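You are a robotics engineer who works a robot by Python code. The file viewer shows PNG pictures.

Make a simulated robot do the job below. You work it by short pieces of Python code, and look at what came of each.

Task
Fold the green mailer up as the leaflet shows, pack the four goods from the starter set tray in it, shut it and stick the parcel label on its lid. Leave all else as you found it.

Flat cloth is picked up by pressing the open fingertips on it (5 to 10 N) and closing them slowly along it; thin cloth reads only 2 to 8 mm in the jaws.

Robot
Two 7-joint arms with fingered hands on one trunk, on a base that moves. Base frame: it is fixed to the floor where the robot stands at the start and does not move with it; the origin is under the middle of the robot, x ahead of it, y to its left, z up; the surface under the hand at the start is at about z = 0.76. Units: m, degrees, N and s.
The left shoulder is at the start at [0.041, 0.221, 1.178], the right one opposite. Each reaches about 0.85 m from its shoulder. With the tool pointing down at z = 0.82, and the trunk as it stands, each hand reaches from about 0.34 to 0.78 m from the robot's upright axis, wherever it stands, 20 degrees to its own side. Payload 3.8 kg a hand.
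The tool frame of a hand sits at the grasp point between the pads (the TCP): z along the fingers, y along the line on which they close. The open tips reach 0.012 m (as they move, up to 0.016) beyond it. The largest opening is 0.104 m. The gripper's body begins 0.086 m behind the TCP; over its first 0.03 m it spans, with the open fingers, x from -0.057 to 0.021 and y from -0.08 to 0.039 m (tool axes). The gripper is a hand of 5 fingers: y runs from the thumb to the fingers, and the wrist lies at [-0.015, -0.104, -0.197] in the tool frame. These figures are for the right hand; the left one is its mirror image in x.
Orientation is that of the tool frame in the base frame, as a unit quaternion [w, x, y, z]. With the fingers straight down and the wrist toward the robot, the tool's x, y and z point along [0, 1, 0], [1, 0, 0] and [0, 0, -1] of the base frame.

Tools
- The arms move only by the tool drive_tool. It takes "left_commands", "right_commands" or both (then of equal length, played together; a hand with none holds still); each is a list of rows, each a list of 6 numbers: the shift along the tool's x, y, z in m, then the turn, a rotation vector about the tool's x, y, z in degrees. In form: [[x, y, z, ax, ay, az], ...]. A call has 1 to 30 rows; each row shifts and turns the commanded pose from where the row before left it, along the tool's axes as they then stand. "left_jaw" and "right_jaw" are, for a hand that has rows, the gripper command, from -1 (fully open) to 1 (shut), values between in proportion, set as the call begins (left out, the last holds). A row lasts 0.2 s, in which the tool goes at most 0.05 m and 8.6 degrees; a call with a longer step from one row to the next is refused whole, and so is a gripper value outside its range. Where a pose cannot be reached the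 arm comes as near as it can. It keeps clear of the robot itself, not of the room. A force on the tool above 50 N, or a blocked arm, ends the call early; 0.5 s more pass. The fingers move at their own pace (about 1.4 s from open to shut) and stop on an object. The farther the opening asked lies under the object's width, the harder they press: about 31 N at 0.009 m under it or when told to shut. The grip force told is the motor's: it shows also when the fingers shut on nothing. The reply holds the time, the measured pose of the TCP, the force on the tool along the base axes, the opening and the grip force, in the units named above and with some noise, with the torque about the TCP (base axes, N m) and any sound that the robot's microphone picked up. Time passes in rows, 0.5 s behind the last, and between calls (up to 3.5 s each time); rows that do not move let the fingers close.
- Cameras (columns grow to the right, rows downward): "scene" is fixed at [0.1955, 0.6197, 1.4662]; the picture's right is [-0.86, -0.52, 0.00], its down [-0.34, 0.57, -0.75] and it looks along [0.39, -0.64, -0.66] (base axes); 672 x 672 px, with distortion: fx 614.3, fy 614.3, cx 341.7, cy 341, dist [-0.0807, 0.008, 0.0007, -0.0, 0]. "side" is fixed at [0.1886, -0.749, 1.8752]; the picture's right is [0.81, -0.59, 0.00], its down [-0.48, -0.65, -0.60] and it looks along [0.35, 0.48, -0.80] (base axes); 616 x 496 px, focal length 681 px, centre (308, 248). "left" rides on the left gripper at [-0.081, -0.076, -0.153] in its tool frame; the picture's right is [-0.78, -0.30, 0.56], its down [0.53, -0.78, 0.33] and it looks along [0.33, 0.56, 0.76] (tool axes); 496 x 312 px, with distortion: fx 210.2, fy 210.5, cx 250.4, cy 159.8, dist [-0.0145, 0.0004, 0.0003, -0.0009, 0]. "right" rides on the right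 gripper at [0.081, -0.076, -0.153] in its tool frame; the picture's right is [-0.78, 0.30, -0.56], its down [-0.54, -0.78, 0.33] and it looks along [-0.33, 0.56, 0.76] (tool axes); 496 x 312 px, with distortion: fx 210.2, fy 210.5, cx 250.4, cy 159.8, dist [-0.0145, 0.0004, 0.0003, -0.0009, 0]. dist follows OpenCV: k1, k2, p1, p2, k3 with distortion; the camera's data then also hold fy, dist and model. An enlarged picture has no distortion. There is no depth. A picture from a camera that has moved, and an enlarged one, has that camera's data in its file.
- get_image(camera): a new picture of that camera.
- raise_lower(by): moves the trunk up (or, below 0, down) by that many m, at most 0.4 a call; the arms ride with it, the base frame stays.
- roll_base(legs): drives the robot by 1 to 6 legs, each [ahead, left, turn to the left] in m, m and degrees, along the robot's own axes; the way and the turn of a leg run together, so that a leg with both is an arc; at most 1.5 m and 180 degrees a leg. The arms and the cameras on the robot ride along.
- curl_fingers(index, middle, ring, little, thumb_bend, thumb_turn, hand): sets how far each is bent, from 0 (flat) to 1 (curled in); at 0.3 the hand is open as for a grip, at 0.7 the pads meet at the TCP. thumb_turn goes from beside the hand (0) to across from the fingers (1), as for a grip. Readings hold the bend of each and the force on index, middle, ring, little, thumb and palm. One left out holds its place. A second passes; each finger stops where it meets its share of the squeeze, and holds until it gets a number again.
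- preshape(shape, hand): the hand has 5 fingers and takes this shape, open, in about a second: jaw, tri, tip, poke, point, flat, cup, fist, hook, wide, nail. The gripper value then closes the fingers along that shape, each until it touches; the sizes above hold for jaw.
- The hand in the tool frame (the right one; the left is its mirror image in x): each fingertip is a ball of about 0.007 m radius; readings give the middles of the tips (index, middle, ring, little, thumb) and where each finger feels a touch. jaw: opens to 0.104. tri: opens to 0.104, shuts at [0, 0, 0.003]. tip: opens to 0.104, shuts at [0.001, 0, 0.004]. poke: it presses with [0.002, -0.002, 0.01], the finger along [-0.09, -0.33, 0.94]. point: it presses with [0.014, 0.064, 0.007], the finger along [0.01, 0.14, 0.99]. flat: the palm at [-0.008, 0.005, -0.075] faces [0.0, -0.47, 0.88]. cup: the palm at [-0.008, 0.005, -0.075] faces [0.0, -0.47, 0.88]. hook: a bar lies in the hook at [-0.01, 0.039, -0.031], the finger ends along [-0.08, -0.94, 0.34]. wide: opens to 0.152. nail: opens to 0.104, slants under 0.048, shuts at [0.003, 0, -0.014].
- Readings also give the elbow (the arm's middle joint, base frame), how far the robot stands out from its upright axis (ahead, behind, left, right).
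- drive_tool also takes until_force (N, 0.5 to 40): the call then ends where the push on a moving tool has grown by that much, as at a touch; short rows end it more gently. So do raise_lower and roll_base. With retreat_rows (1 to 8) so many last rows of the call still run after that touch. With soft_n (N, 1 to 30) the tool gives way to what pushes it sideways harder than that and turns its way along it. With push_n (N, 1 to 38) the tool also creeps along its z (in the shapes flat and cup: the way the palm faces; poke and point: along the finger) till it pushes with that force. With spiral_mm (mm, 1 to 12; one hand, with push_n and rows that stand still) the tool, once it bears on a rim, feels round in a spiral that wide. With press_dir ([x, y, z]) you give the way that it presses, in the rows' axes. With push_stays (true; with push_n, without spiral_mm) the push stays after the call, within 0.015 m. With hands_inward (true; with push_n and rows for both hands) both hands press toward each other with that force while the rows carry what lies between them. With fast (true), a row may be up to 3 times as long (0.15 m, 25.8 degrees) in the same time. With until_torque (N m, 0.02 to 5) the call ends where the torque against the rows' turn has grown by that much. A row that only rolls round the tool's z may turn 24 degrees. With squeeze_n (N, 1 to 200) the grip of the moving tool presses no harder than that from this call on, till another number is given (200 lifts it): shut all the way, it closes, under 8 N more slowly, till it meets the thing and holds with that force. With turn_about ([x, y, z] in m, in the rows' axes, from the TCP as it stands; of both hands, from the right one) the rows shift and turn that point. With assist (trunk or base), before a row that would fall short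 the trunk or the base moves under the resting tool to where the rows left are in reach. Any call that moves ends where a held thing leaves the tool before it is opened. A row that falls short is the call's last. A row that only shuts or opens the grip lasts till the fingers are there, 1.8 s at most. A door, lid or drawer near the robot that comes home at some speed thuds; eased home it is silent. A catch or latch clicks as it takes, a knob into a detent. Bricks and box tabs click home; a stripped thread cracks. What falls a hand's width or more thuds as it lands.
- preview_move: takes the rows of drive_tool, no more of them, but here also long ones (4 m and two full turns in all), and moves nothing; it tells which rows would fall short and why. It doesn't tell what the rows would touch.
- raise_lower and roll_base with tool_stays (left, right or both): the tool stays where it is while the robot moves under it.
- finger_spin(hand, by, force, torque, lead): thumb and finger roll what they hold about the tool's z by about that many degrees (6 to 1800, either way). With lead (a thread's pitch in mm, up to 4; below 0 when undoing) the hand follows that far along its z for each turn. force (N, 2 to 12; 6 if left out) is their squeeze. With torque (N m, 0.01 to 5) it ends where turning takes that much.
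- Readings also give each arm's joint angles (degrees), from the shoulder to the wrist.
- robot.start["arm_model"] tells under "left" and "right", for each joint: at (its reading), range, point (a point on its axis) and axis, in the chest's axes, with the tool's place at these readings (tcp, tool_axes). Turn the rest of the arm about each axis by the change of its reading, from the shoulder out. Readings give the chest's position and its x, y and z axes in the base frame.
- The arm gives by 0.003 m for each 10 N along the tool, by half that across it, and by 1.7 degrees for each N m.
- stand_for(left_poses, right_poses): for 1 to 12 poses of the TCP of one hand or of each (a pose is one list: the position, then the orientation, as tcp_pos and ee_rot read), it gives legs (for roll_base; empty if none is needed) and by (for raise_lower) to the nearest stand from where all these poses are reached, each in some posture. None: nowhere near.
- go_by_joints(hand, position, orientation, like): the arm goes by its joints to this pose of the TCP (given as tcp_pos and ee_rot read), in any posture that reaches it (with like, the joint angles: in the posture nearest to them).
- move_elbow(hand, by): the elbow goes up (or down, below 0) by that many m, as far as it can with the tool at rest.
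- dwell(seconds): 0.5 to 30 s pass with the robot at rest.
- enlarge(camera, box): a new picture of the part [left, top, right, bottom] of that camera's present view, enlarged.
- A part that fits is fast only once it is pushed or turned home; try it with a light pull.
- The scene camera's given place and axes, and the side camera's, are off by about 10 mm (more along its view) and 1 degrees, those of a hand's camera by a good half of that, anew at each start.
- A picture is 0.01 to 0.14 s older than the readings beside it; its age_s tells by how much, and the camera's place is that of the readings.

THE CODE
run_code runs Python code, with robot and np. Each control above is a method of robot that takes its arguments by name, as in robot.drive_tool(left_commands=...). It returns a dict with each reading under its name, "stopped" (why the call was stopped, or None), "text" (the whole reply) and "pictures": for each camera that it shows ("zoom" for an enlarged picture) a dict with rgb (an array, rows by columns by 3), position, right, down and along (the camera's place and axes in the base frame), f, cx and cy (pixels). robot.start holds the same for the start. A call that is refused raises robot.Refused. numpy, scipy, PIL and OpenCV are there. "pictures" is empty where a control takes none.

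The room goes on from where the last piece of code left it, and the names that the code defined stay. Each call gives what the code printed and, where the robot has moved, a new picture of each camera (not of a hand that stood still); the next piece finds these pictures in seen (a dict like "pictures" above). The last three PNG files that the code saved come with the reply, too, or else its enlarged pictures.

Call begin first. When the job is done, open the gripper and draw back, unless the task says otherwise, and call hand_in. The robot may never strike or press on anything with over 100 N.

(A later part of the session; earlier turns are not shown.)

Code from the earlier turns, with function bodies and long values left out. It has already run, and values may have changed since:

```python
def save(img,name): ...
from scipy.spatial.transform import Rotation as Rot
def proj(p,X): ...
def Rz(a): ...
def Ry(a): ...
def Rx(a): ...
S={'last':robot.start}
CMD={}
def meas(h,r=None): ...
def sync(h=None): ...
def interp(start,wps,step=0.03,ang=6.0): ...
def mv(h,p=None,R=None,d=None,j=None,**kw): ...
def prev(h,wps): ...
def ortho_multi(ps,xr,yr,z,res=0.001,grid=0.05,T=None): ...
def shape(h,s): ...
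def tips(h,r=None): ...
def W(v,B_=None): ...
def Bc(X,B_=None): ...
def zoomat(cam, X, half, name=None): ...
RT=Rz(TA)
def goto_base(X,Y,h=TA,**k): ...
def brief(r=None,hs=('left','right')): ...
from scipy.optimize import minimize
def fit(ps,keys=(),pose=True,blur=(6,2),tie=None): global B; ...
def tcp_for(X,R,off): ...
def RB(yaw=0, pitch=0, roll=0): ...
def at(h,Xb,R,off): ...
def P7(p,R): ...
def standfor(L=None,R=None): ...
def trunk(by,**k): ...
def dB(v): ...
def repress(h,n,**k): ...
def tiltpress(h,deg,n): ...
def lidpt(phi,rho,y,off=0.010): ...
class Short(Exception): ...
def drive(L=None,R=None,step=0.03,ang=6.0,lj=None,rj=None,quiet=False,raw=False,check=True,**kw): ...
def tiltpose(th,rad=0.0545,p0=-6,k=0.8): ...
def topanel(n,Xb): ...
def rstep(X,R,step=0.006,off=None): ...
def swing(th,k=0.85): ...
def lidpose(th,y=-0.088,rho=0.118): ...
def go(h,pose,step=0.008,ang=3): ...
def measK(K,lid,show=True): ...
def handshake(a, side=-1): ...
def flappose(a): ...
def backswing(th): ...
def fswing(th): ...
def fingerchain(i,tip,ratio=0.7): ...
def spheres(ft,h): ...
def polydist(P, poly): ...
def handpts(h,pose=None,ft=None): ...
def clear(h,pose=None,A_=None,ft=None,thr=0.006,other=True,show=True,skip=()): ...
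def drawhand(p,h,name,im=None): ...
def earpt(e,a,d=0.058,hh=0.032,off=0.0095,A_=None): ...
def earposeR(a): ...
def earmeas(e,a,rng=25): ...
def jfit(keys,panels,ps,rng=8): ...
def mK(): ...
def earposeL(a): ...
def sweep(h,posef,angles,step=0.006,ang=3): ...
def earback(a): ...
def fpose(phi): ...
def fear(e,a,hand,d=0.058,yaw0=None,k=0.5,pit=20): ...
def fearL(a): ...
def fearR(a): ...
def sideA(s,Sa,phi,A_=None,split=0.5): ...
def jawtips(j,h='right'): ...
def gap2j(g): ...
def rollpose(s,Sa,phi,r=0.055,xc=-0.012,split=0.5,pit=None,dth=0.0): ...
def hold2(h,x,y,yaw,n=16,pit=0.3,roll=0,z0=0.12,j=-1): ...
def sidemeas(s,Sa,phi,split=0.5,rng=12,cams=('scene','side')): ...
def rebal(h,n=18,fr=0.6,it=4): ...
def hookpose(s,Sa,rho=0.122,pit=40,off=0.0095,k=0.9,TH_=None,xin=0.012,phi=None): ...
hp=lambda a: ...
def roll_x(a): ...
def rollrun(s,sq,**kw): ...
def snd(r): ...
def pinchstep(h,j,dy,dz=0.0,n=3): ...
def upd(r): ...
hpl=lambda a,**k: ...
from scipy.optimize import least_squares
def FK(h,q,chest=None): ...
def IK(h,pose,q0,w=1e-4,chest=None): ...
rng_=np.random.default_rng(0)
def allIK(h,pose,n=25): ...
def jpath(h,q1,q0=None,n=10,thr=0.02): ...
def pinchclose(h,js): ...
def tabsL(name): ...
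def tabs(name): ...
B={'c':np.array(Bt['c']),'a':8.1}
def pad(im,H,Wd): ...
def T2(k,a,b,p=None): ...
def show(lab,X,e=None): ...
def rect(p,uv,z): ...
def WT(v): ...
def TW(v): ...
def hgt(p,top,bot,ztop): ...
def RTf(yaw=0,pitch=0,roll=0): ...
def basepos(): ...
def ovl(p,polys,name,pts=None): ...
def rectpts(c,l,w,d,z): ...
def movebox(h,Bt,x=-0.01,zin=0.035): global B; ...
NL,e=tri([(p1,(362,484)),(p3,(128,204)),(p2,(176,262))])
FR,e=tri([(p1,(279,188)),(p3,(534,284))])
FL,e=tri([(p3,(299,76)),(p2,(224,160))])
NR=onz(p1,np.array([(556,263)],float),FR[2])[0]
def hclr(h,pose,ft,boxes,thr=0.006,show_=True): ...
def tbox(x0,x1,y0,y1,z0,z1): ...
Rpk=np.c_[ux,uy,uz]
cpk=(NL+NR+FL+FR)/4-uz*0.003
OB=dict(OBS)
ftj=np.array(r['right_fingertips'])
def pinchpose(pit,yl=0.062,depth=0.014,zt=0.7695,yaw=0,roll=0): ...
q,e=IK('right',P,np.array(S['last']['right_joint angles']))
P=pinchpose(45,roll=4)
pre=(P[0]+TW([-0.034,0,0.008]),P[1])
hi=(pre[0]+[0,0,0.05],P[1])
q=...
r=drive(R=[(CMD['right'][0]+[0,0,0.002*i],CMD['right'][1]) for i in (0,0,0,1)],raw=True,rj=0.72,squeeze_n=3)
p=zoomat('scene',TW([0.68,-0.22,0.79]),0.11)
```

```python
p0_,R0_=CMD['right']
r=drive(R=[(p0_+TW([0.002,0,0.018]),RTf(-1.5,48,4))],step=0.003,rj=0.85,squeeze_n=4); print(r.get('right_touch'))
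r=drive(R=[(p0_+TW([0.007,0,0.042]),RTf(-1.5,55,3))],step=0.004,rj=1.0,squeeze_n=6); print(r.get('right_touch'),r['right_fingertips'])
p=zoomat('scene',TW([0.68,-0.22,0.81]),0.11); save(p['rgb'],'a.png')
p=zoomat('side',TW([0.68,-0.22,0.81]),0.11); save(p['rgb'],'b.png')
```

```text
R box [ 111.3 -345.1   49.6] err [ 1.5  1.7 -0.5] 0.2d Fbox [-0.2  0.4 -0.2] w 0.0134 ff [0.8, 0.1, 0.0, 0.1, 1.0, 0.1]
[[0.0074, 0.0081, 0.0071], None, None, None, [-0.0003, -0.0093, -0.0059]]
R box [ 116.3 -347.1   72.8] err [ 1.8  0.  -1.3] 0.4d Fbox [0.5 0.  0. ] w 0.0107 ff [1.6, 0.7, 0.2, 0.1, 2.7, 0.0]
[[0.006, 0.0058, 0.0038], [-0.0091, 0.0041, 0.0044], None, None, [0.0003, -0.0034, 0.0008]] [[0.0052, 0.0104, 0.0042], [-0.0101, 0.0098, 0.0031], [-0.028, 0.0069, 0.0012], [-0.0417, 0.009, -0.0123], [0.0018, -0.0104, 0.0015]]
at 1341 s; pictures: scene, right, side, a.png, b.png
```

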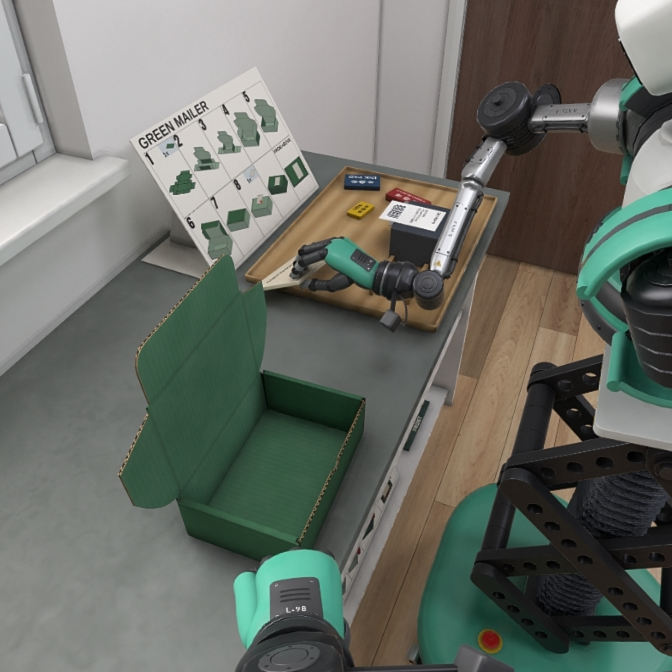

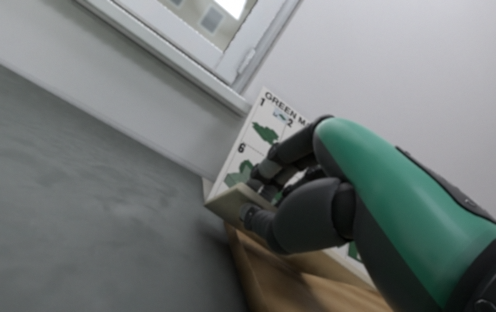

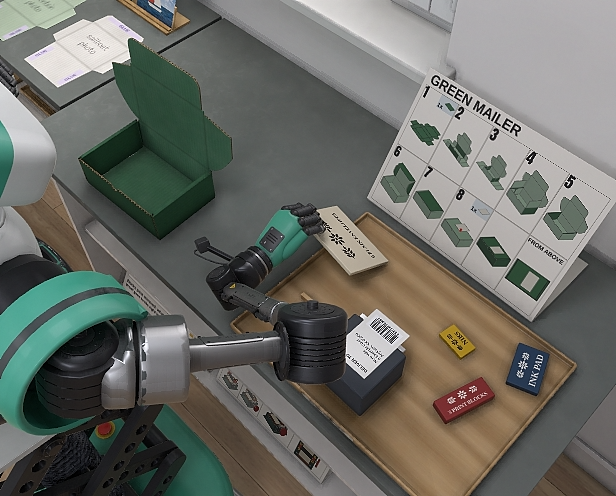

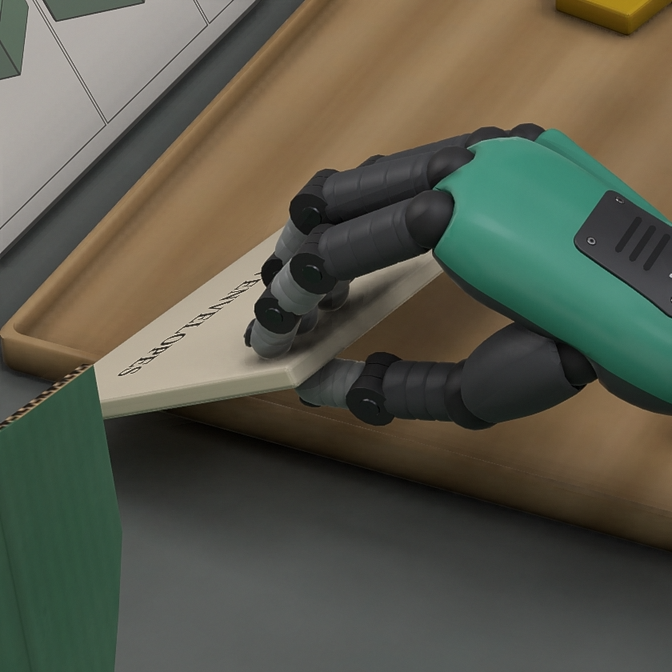

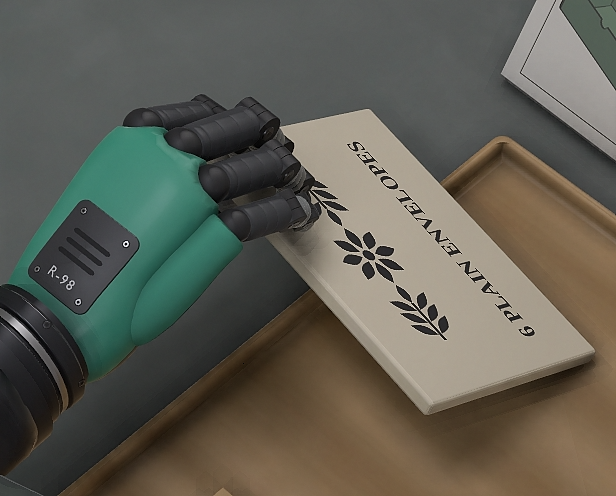

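```python
r=upd(robot.drive_tool(right_commands=[[0]*6]*4,right_jaw=1.0,squeeze_n=20)); brief(r,('right',)); print(r.get('right_touch'))
r=mv('right',d=[0,0,0.05],step=0.005); print(r.get('right_touch'),r['right_fingertips'])
p1=zoomat('scene',TW([0.69,-0.23,0.84]),0.12); save(p1['rgb'],'a.png')
p3=zoomat('side',TW([0.69,-0.23,0.84]),0.12); save(p3['rgb'],'b.png')
```

```text
R box [ 116.4 -346.9   72.8] err [ 1.8  0.2 -1.3] 0.5d Fbox [ 0.5 -0.6  0.8] w 0.0084 ff [9.4, 4.1, 2.3, 0.0, 15.8, 0.0]
[[0.0073, 0.0066, 0.0043], [-0.0104, 0.004, 0.003], [-0.0258, 0.001, 0.0017], None, [0.0007, -0.0028, 0.0006]]
R box [ 114.4 -348.   124.6] err [ 0.1 -1.3  0.5] 0.4d Fbox [-0.8  0.3 -1.4] w 0.008 ff [10.4, 3.4, 1.3, 0.0, 15.6, 0.1]
[[0.0068, 0.0067, 0.0034], [-0.0095, 0.0035, 0.0027], [-0.0261, -0.0004, -0.0006], None, [0.0004, -0.0035, 0.0014]] [[0.0064, 0.0114, 0.0042], [-0.0114, 0.0086, 0.002], [-0.0271, 0.0048, 0.0005], [-0.0418, 0.0082, -0.0121], [0.0011, -0.008, 0.0018]]
at 1344 s; pictures: scene, right, side, a.png, b.png
```

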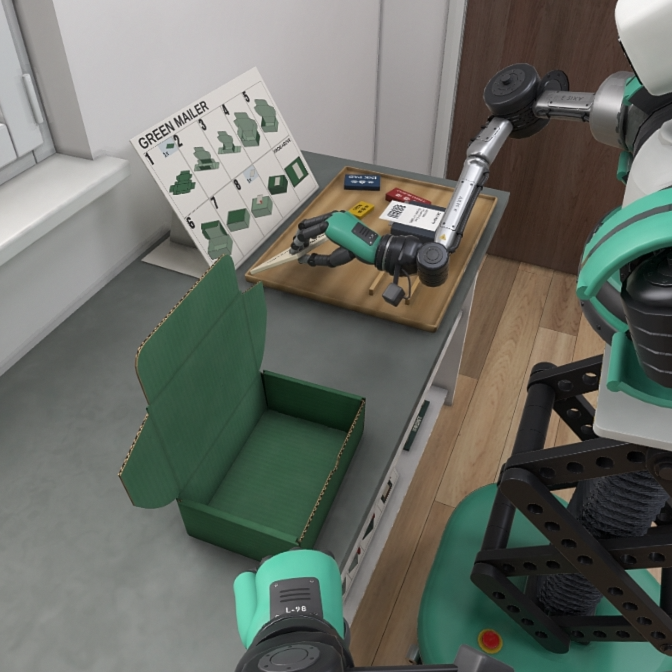

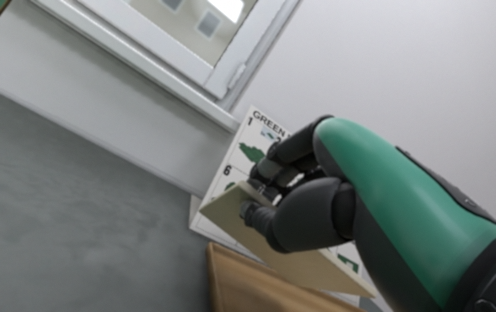

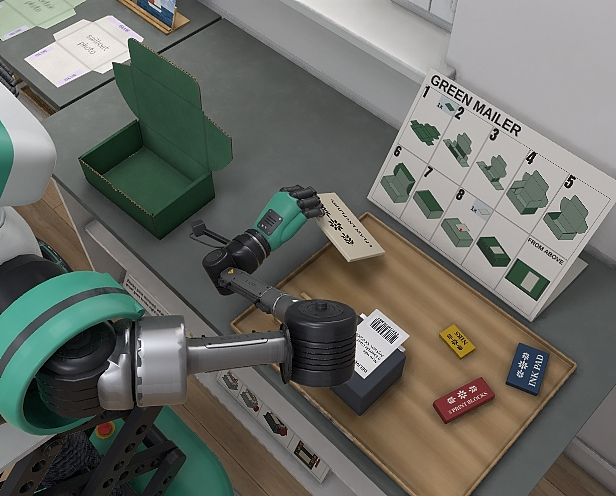

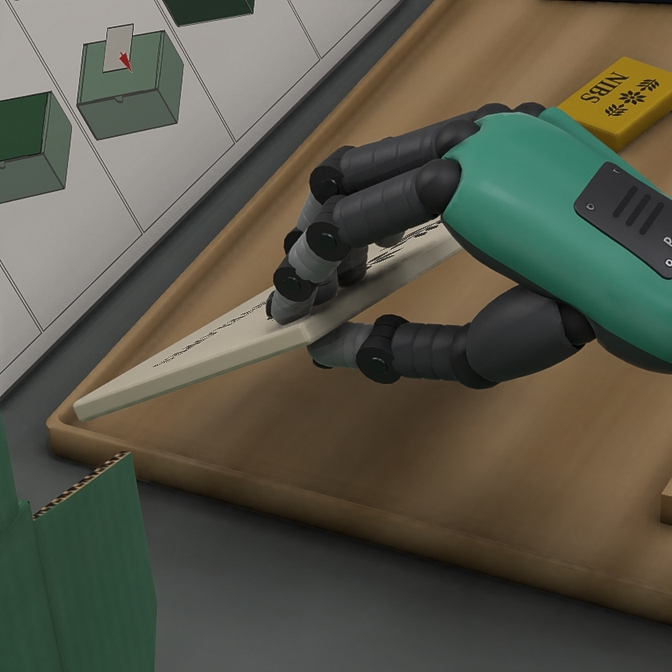

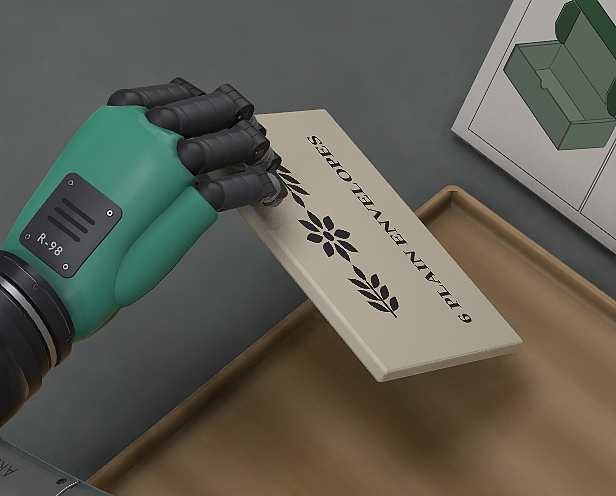

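```python
HS=np.array([0.057,0.081,0.003])
def fitpack(obs,c0,R0):
    def f(x):
        R=Rot.from_rotvec(x[3:]).as_matrix()@R0; c=c0+x[:3]
        return np.concatenate([proj(p,np.array([c+R@(HS*np.array(s))]))[0]-uv for p,s,uv in obs])
    s=least_squares(f,np.zeros(6)); print('res',np.round(s.fun,1)); return c0+s.x[:3],Rot.from_rotvec(s.x[3:]).as_matrix()@R0
obs=[(p1,(1,1,1),(73,402)),(p1,(-1,1,1),(303,324)),(p3,(1,1,1),(324,108)),(p3,(1,-1,1),(525,341)),(p3,(-1,-1,1),(383,374))]
pt_,Rt_=meas('right',S['last'])
c_,R_=fitpack(obs,pt_+TW([0.035,-0.06,-0.03]),RT@Ry(35))
cT=Rt_.T@(c_-pt_); RTl=Rt_.T@R_; print(cT,np.round(RTl,2)); print('tcp in pack',R_.T@(pt_-c_))
ftp=np.array(S['last']['right_fingertips'])
# sample points on pack surface edges
g=np.array([[x,y,z] for x in np.linspace(-1,1,7) for y in np.linspace(-1,1,9) for z in (-1,1)])*HS
BOXO=[((-0.0785,0,0.038),(0.0015,0.119,0.038)),((0.0775,0,0.038),(0.0015,0.119,0.038)),((0,0.1148,0.039),(0.078,0.005,0.039)),((0,-0.1148,0.039),(0.078,0.005,0.039)),((0,0,0.0),(0.078,0.118,0.003)),((0.083,0,0.19),(0.002,0.173,0.112))]
def boxd(X):
    out=[]
    for c,hs in BOXO:
        q=np.abs(X-np.array(c))-np.array(hs); out.append(np.linalg.norm(np.maximum(q,0),axis=1)+np.minimum(q.max(1),0))
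    return np.array(out)
nS,CS,rS=spheres(ftp,'right'); nS2,CS2,rS2=spheres(jawtips(0.62),'right')
def ev(x):
    Rp_=Rz(x[3])@Ry(x[4])@Rx(x[5]); Rt=Rp_@RTl.T; pt=x[:3]-Rt@cT
    G=g@Rp_.T+x[:3]; H=np.vstack([CS,CS2])@Rt.T+pt; rr=np.r_[rS,rS2]
    dh=(boxd(H)-rr).min(); dt=(H[:,2]-rr).min()
    return G,dh,dt,pt,Rt
def cost(x):
    G,dh,dt,pt,Rt=ev(x)
    pen=max(0,0.004-dh)+max(0,0.02-dt)+max(0,0.003-G[:,2].min())+max(0,G[:,0].max()-0.070)+max(0,-0.066-G[:,0].min())+max(0,np.abs(G[:,1]).max()-0.10)
    return x[2]+20*pen+0.0008*abs(x[3])+0.1*abs(x[1])
best=None
for i in range(12):
    x0=np.r_[rng_.uniform(-0.01,0.02),rng_.uniform(-0.02,0.02),0.06,0,rng_.uniform(5,45),rng_.uniform(0,30)]
    s=minimize(cost,x0,method='Nelder-Mead',options=dict(maxfev=1500,initial_simplex=np.vstack([x0,x0+np.diag([.01,.01,.01,5,8,8])])))
    print(np.round(s.x,3),round(s.fun,4))
    if best is None or s.fun<best.fun: best=s
G,dh,dt,pt,Rt=ev(best.x); print(G.min(0),G.max(0),dh,dt,pt)
```

```text
res [ 1.  -2.1 -0.9  1.7  0.   0.4 -3.3 -0.2  2.8 -0.2]
[-0.0633 -0.0103  0.0431] [[-0.09  0.98 -0.2 ]
 [ 0.04  0.2   0.98]
 [ 1.    0.08 -0.06]]
tcp in pack [-0.048   0.0606  0.0002]
[ 0.03  -0.001  0.048  0.    48.256  0.   ] 0.0476
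[ 0.028  0.     0.049 -0.023 49.893 -0.008] 0.0486
[ 0.011  0.005  0.048  0.    47.674 -0.587] 0.0482
[ 0.003 -0.011  0.048 -0.015 49.325 -0.   ] 0.0493
[-0.007 -0.009  0.05  -0.    52.898  0.005] 0.0512
[ 0.024 -0.003  0.046 -1.235 43.75   0.846] 0.0468
[ 0.033 -0.001  0.05   0.    53.221 -0.   ] 0.0505
[ 0.008  0.012  0.048  3.61  48.213  0.   ] 0.0515
[ 0.022  0.001  0.045  0.001 44.957  0.   ] 0.0455
[ 0.006 -0.007  0.047 -0.    47.908  0.002] 0.048
[ 0.031  0.009  0.052  0.    53.237 -2.254] 0.0532
[ 0.013  0.     0.052 -0.    37.555  9.9  ] 0.0522
[-0.0206 -0.0796  0.003 ] [0.0644 0.0824 0.0878] 0.004000042750424818 0.05592614160219181 [-0.0119  0.062   0.0795]
at 1344 s; pictures: none, as the robot has not moved
```

```python
def packpose(theta,xf=0.062,y=0.0,dz=0.0):
    Rp_=Ry(theta); c=np.array([xf,y,0.003+dz])-Rp_@np.array([0.057,0,-0.003])
    return c,Rp_
def handfor(theta,**k):
    c,Rp_=packpose(theta,**k); Rt=Rp_@RTl.T; return (W(c-Rt@cT),Rz(B['a'])@Rt)
Pp=handfor(45); Ph=handfor(45,dz=0.095,xf=0.055)
print(WT(Pp[0]),WT(Ph[0]))
r=drive(R=[(TW([0.63,-0.18,0.93]),CMD['right'][1]),(TW([0.555,-0.16,0.945]),Ph[1])],step=0.015,ang=3)
r=goto_base(0.05,0.19); brief(None,('right',)); print(WT(CMD['right'][0]),S['last']['right_joint angles'])
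print(prev('right',[Ph,Pp])[:200])
p1=zoomat('scene',W([0,0,0.12]),0.17); p3=zoomat('side',W([0,0,0.12]),0.17)
def packnow():
    pt_,Rt_=meas('right',S['last']); c=pt_+Rt_@cT; R=Rt_@RTl
    return np.array([c+R@(HS*np.array(s)) for s in ((1,1,1),(1,-1,1),(-1,-1,1),(-1,1,1))])
ovl(p1,[packnow()],'a.png'); ovl(p3,[packnow()],'b.png');
```

```text
[0.5277 0.2198 0.8396] [0.5207 0.2194 0.9346]
R box [  -0.2 -318.6  185. ] err [1.3 1.8 0. ] 0.2d Fbox [ 0.4 -0.3  0.5] w 0.0071 ff [9.5, 4.2, 1.3, 0.1, 15.4, 0.1]
base [0.0239, 0.1929, 7.8] None
R box [-44.5 -25.3 184.5] err [0. 0. 0.] 0.0d Fbox [-0.6  0.1 -0.1] w 0.0071 ff [9.6, 4.2, 1.5, 0.0, 15.4, 0.1]
[0.4975 0.1322 0.9445] [99.5, 49.6, -121.7, 142.8, -15.6, -80.1, 102.7]
every row is in reach
right fingertips at the last pose, as now bent (base frame): [[0.499, 0.301, 0.845], [0.503, 0.284, 0.844], [0.505, 0.268, 0.845], [0.506, 0.253, 0.857], [0.487, 0.29, 0.833]]
at 1350 s; pictures: scene, right, left, side, a.png, b.png
```

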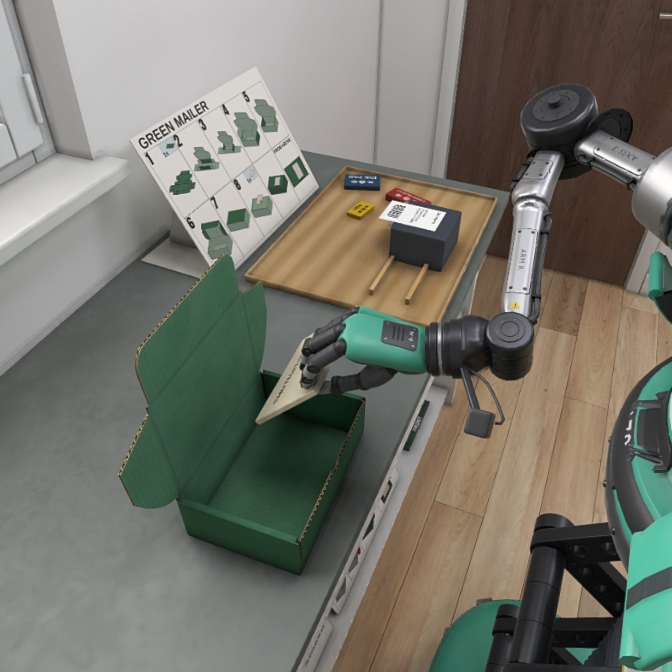

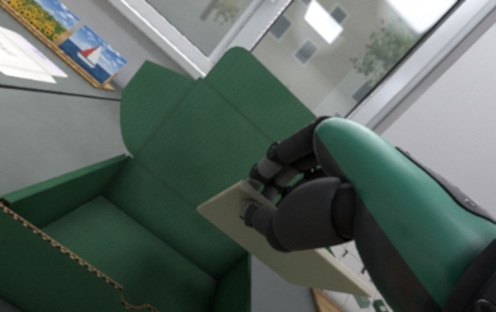

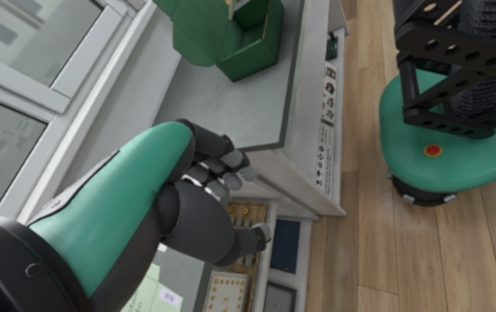

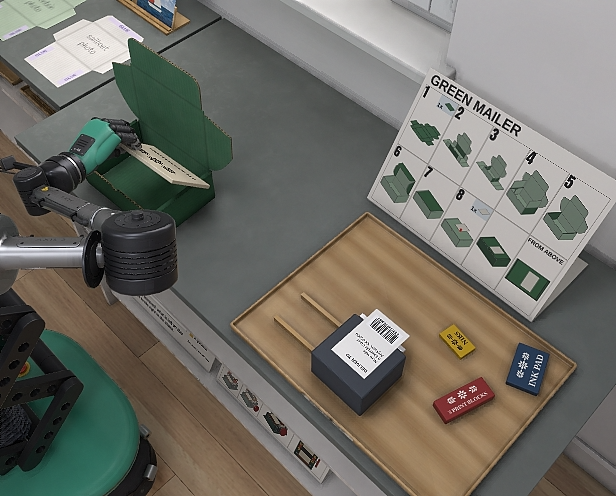

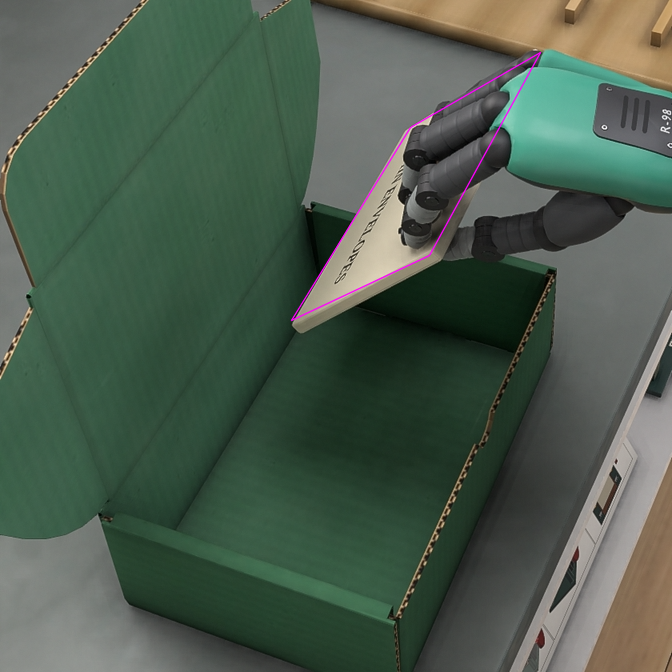

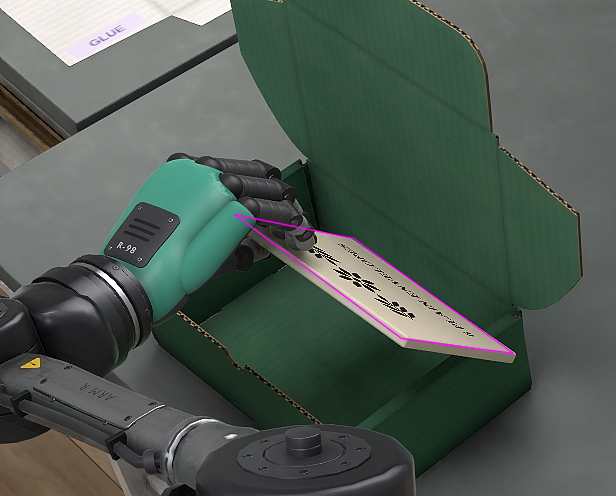

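```python
drive(R=[Ph],step=0.015); sync('right')
drive(R=[handfor(46,dz=0.008)],step=0.01)
r=drive(R=[handfor(46,dz=-0.001)],step=0.002,until_force=1.5)
p1=zoomat('scene',W([0,0,0.05]),0.14); ovl(p1,[packnow()],'a.png')
ft3=jawtips(0.1); n3,C3,r3=spheres(ft3,'right')
def thumbpose(theta,pit,roll,dep=0.009):
    c,Rp_=packpose(theta); X=c+Rp_@np.array([-0.057+dep,0.058,-0.003-0.008])
    P=at('right',X,RB(0,pit,roll),ft3[4]); H=Bc(C3@P[1].T+P[0])
    dw=(boxd(H)-r3).min()
    q=np.abs((H-c)@Rp_)-HS; d=np.linalg.norm(np.maximum(q,0),axis=1)+np.minimum(q.max(1),0)-r3
    dth=min(dd for nn,dd in zip(n3,d) if nn.startswith('th')); df=min(dd for nn,dd in zip(n3,d) if not nn.startswith('th'))
    return P,dw,dth,df
for th in (45,38,32,27,22):
    print(th,[(pit,)+tuple(int(round(v*1000)) for v in thumbpose(th,pit,-5)[1:]) for pit in (45,38,31,24,17,10)])
```

```text
R box [-17.6  60.5 175.3] err [-0.6 -0.2  0.7] 0.3d Fbox [0.4 1.1 0.1] w 0.006 ff [9.5, 4.5, 1.1, 0.0, 15.3, 0.0]
R box [-8.8 58.7 88.4] err [ 0.2 -1.9 -0.4] 0.3d Fbox [-0.4 -0.2 -0.8] w 0.0066 ff [9.8, 5.1, 1.3, 0.0, 16.4, 0.0]
R box [-8.  60.2 79.7] err [ 0.7 -0.3 -0.1] 0.4d Fbox [-0.   0.3  1.7] w 0.0069 ff [10.0, 5.2, 1.2, 0.0, 16.3, 0.1]
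45 [(45, 17, 0, 40), (38, 23, 0, 40), (31, 28, 0, 38), (24, 31, 0, 36), (17, 27, 0, 32), (10, 20, -1, 28)]
38 [(45, 5, 0, 40), (38, 11, 0, 38), (31, 16, 0, 36), (24, 20, 0, 32), (17, 24, -1, 28), (10, 28, -2, 23)]
32 [(45, -5, 0, 38), (38, 1, 0, 36), (31, 6, 0, 33), (24, 11, -1, 29), (17, 17, -2, 24), (10, 20, -3, 19)]
27 [(45, -10, 0, 37), (38, -8, 0, 34), (31, -2, 0, 30), (24, 4, -1, 26), (17, 10, -3, 20), (10, 15, -4, 14)]
22 [(45, -9, 0, 35), (38, -11, 0, 31), (31, -11, -1, 27), (24, -4, -2, 22), (17, 3, -4, 16), (10, 9, -5, 10)]
at 1355 s; pictures: scene, right, side, a.png
```

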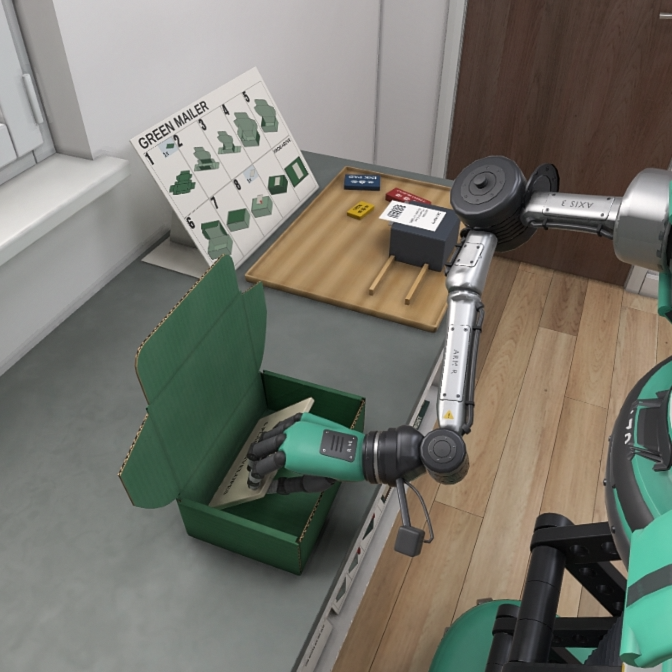

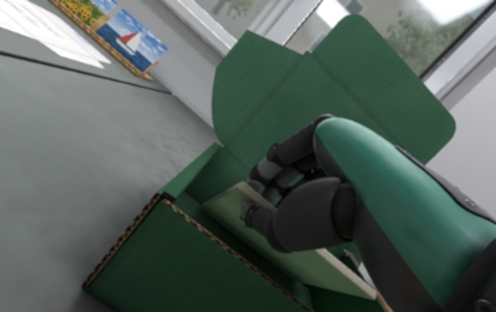

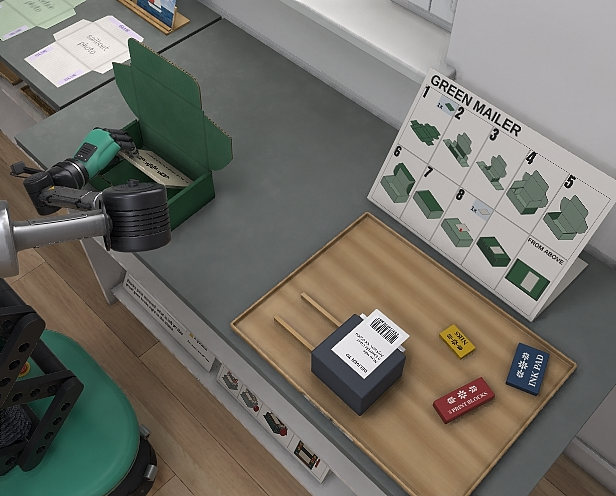

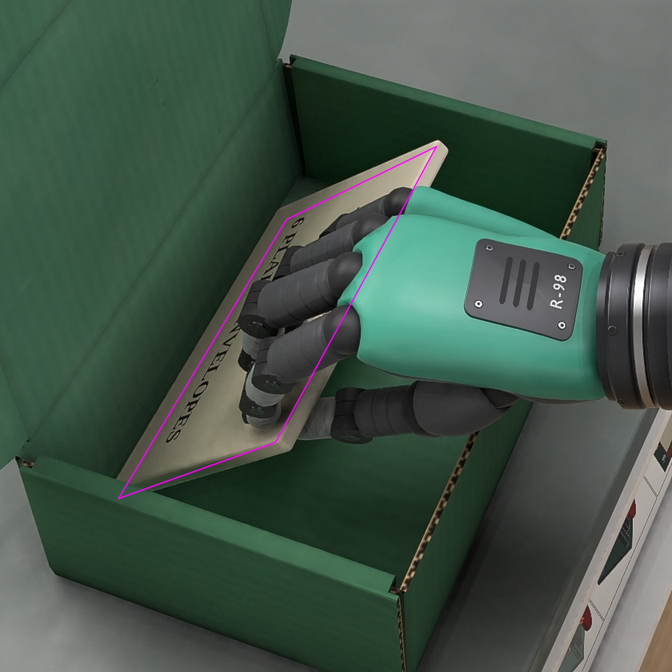

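```python
def thumbpose2(theta,pit,roll,j,dep=0.009):
    c,Rp_=packpose(theta); X=c+Rp_@np.array([-0.057+dep,0.058,-0.003-0.008])
    return at('right',X,RB(0,pit,roll),jawtips(j)[4])
Rb=Rz(-B['a'])@CMD['right'][1]; print(np.round(Rb,2))
for th,pit,rl,j in ((44,43,-9,0.75),(41,38,-7,0.45),(37,31,-5,0.1),(32,24,-4,0.1),(27,19,-3,0.1),(23,15,-2,0.1)):
    r=drive(R=[thumbpose2(th,pit,rl,j)],rj=j,step=0.005,ang=3,quiet=True); print(th,r['right_finger forces'],r['stopped'])
    if r['stopped']: sync('right')
p1=zoomat('scene',W([0,0,0.05]),0.14); save(p1['rgb'],'a.png')
print(Bc(tips('right')))
```

```text
[[-0.2   0.73  0.65]
 [ 0.98  0.2   0.08]
 [-0.07  0.65 -0.76]]
44 [0.0, 0.0, 0.0, 0.0, 0.4, 0.0] None
41 [0.1, 0.1, 0.0, 0.0, 0.2, 0.0] None
37 [0.0, 0.0, 0.0, 0.0, 0.3, 0.0] None
32 [0.1, 0.1, 0.0, 0.1, 0.2, 0.1] None
27 [0.0, 0.0, 0.0, 0.1, 0.2, 0.0] None
23 [0.1, 0.1, 0.0, 0.0, 0.3, 0.0] None
[[ 0.0218  0.0629  0.0564]
 [ 0.0227  0.0465  0.0568]
 [ 0.0222  0.0292  0.0611]
 [ 0.0205  0.0159  0.0741]
 [-0.0386  0.0573  0.0413]]
at 1362 s; pictures: scene, right, side, a.png
```

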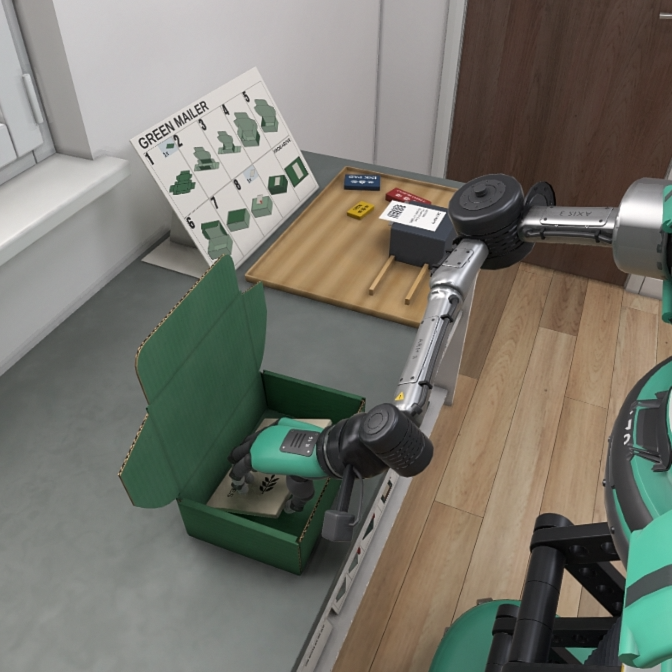

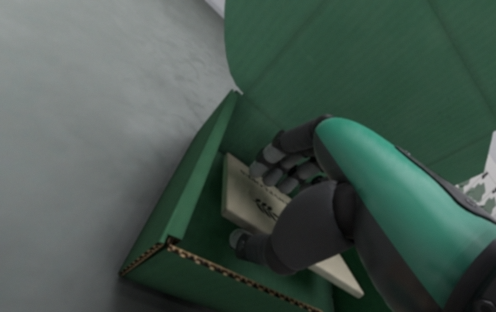

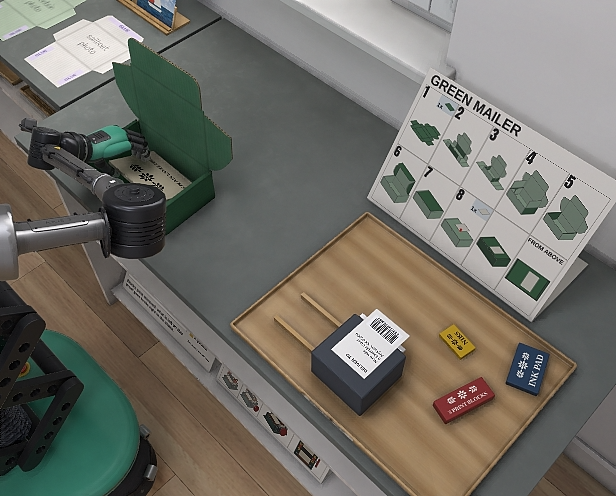

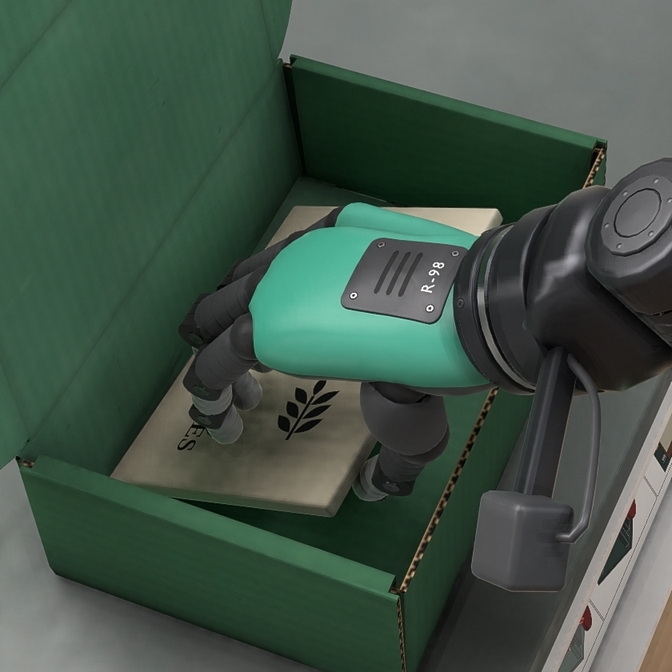

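```python
ft3=np.array(S['last']['right_fingertips']); n3,C3,r3=spheres(ft3,'right')
cand=[]
for X,pit in (([-0.045,0.058,0.033],6),([-0.052,0.06,0.03],-3),([-0.059,0.062,0.036],-9),([-0.060,0.062,0.06],-6),([-0.05,0.06,0.11],0)):
    P=at('right',X,RB(0,pit,-2),ft3[4]); H=Bc(C3@P[1].T+P[0]); D=boxd(H)-r3; i,j=np.unravel_index(D.argmin(),D.shape); print(X,pit,round(D.min()*1000,1),i,n3[j],np.round(H[:,2].min(),3)); cand.append(P)
print(prev('right',cand)[:100])
```

```text
[-0.045, 0.058, 0.033] 6 6.5 0 th1 0.033
[-0.052, 0.06, 0.03] -3 5.6 0 th2 0.025
[-0.059, 0.062, 0.036] -9 0.6 0 th2 0.025
[-0.06, 0.062, 0.06] -6 -0.8 0 th2 0.052
[-0.05, 0.06, 0.11] 0 35.6 0 th3 0.109
every row is in reach
right fingertips at the last pose, as now bent (base frame): [[0.513, 0.302, 0
at 1362 s; pictures: scene, side
```

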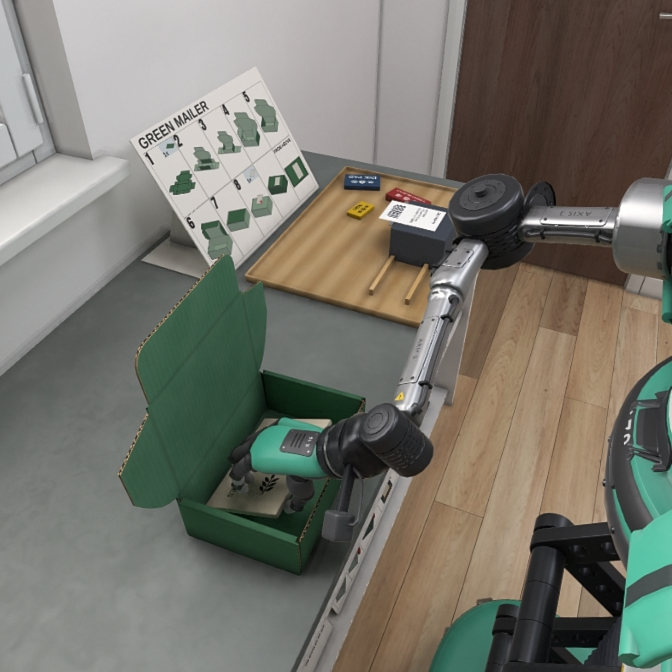

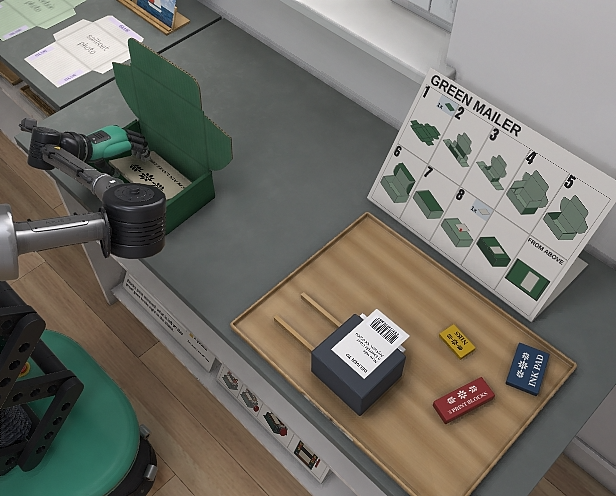

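```python
for X,pit in (([-0.045,0.058,0.033],6),([-0.051,0.061,0.032],-3),([-0.056,0.066,0.036],-9)):
    r=drive(R=[at('right',X,RB(0,pit,-2),ft3[4])],step=0.004,ang=3,quiet=True); print(r['right_finger forces'],r['stopped'])
p1=zoomat('scene',W([0,0,0.05]),0.14); save(p1['rgb'],'a.png')
```

```text
[0.0, 0.0, 0.0, 0.1, 0.3, 0.1] None
[0.0, 0.0, 0.0, 0.0, 0.0, 0.1] None
[0.0, 0.1, 0.0, 0.1, 0.0, 0.0] None
at 1365 s; pictures: scene, right, side, a.png
```

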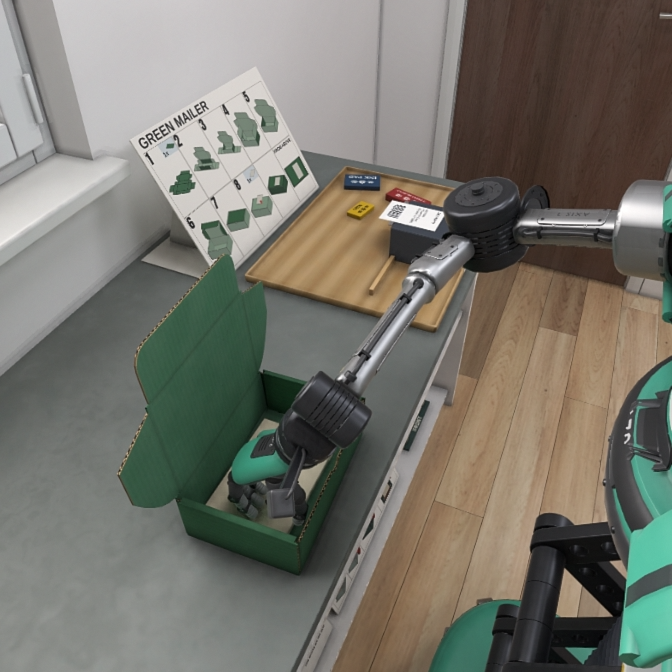

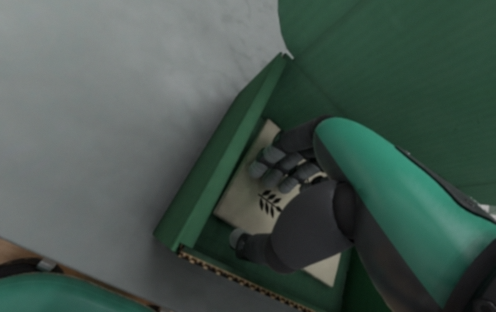

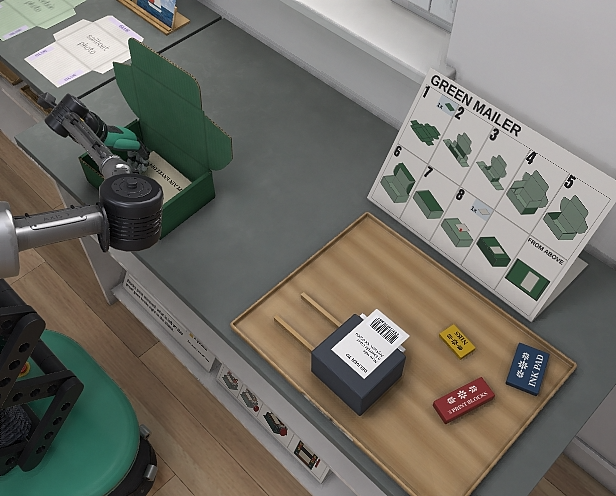

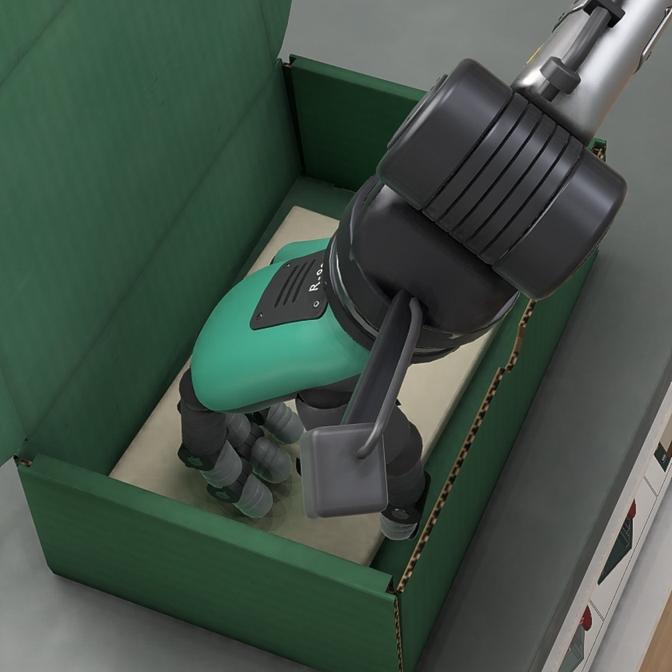

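```python
mv('right',d=dB([0.012,-0.006,0.0]),step=0.006)
drive(R=[(W([-0.02,0.03,0.17]),RB(0,0))],step=0.02)
drive(R=[(W([-0.06,-0.2,0.2]),RB(0,0))])
ps=[zoomat(c,W([0.03,0,0.08]),0.25) for c in ('scene','side')]
fit(ps,keys=('K','lid'))
pz=[zoomat(c,W([0.0,0,0.02]),0.15) for c in ('scene','side')]
save(np.hstack([ortho_multi([p],(-0.1,0.1),(-0.14,0.14),0.009,res=0.0005,T=W) for p in pz]),'a.png')
GOODS={'ink':dict(c=(0.7446,-0.6565),l=0.084,w=0.056,d=19.5,top=0.7795),'blk':dict(c=(0.617,-0.614),l=0.099,w=0.039,d=-17.8,top=0.7845),'nib':dict(c=(0.701,-0.5355),l=0.059,w=0.035,d=78.7,top=0.7775)}
def gpose(k,z,yaw=None,xo=0.008):
    g_=GOODS[k]; R=RTf(g_['d']+90 if yaw is None else yaw,0)
    return (tcp_for(TW([*g_['c'],z]),R,[-xo,0,0]),R)
standfor(R=[gpose('ink',0.78),gpose('blk',0.78),gpose('nib',0.78,78.7),gpose('ink',0.93),gpose('blk',0.93)])
print(basepos(),S['last']['right_joint angles'])
```

```text
R box [-9.2 61.1 33.4] err [ 1.8  1.1 -0.5] 0.5d Fbox [ 0.6  0.4 -0.9] w 0.0459 ff [0.0, 0.0, 0.0, 0.1, 0.0, 0.1]
R box [-19.4  29.5 170.9] err [ 0.7 -0.4  0.9] 0.9d Fbox [ 0.9 -0.2 -0.5] w 0.0459 ff [0.0, 0.1, 0.1, 0.0, 0.1, 0.0]
R box [ -59.8 -200.   197.3] err [ 0.2  0.  -2.7] 0.7d Fbox [-0.1 -0.2 -0.5] w 0.0459 ff [0.0, 0.0, 0.0, 0.1, 0.1, 0.0]
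B [0.5422 0.1597 0.76  ] 10.67 {'K': np.float64(89.0), 'lid': np.float64(-3.6)}
{'text': 'legs: [[0.15, -0.525, 0.0], [0.0, 0.0, 15.0]]\nby: -0.1', 'legs': [[0.15, -0.525, 0.0], [0.0, 0.0, 15.0]], 'by': -0.1}
[0.0509 0.1874 0.    ] [89.8, 81.2, -80.7, 136.0, 60.0, -69.0, 56.9]
at 1370 s; pictures: scene, right, side, a.png
```

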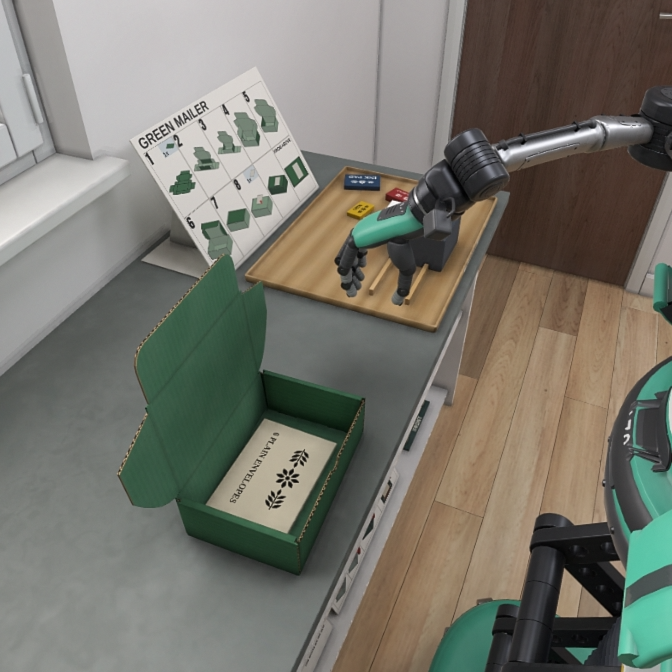

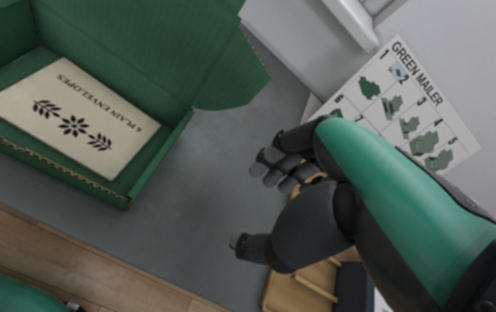

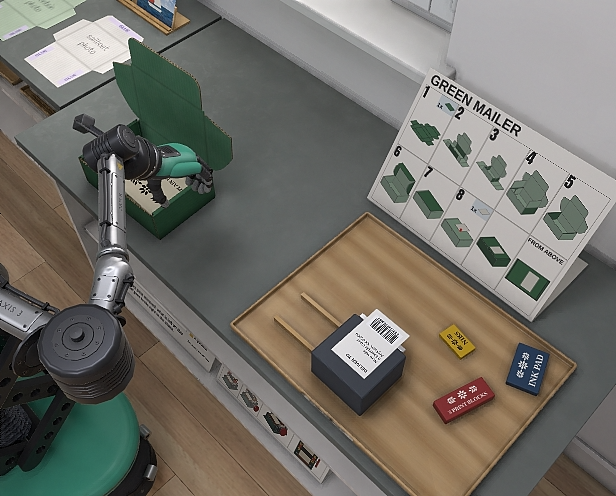

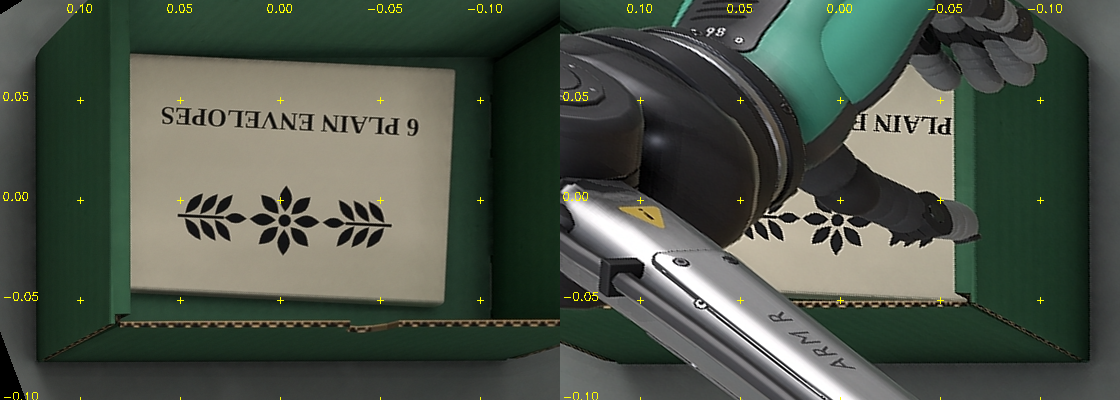

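```python
drive(R=[(W([-0.04,-0.2,0.22]),RB(0,0))],rj=-0.6)
bp=basepos(); pl=WT(CMD['left'][0]); print('left rel',pl-bp)
drive(L=[(TW([bp[0]+0.2,bp[1]+0.46,0.97]),RTf(-45,5))])
goto_base(0.12,-0.40)
print(WT(CMD['right'][0]),WT(CMD['left'][0]),S['last']['stands out'])
for k,yaw in (('ink',None),('ink',-70.5),('blk',None),('nib',78.7),('nib',-11.3)):
    print(k,yaw,prev('right',interp(CMD['right'],[gpose(k,0.90,yaw)],0.08,20)+[gpose(k,0.777,yaw)]).split('\n')[0][:230])
```

```text
R box [ -38.4 -200.2  218.8] err [ 1.6  0.1 -1.2] 0.3d Fbox [-0.3 -0.   0.4] w 0.0836 ff [0.0, 0.0, 0.0, 0.0, 0.1, 0.1]
left rel [0.2685 0.5034 0.9488]
L box [-270.6  500.5  210.2] err [-1.5 -0.1  0.2] 0.1d Fbox [ 0.2 -0.5  0.2] w 0.0355 ff [0.0, 0.0, 0.0, 0.0, 0.0, 0.0]
base [0.1818, -0.3736, 8.6] None
[ 0.5872 -0.6221  0.9781] [0.3202 0.0633 0.9722] [0.535, 0.38, 0.618, 0.567]
ink None right hand would fall short: row 6, 7 (row 6: the arm is stretched; short by 0.003 m and 1.0 degrees; the last pose is in reach with the trunk moved by -0.15 m; with assist the robot looks for a place from which the rows are in re
ink -70.5 every row is in reach
blk None every row is in reach
nib 78.7 every row is in reach
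nib -11.3 every row is in reach
at 1376 s; pictures: scene, right, left, side
```

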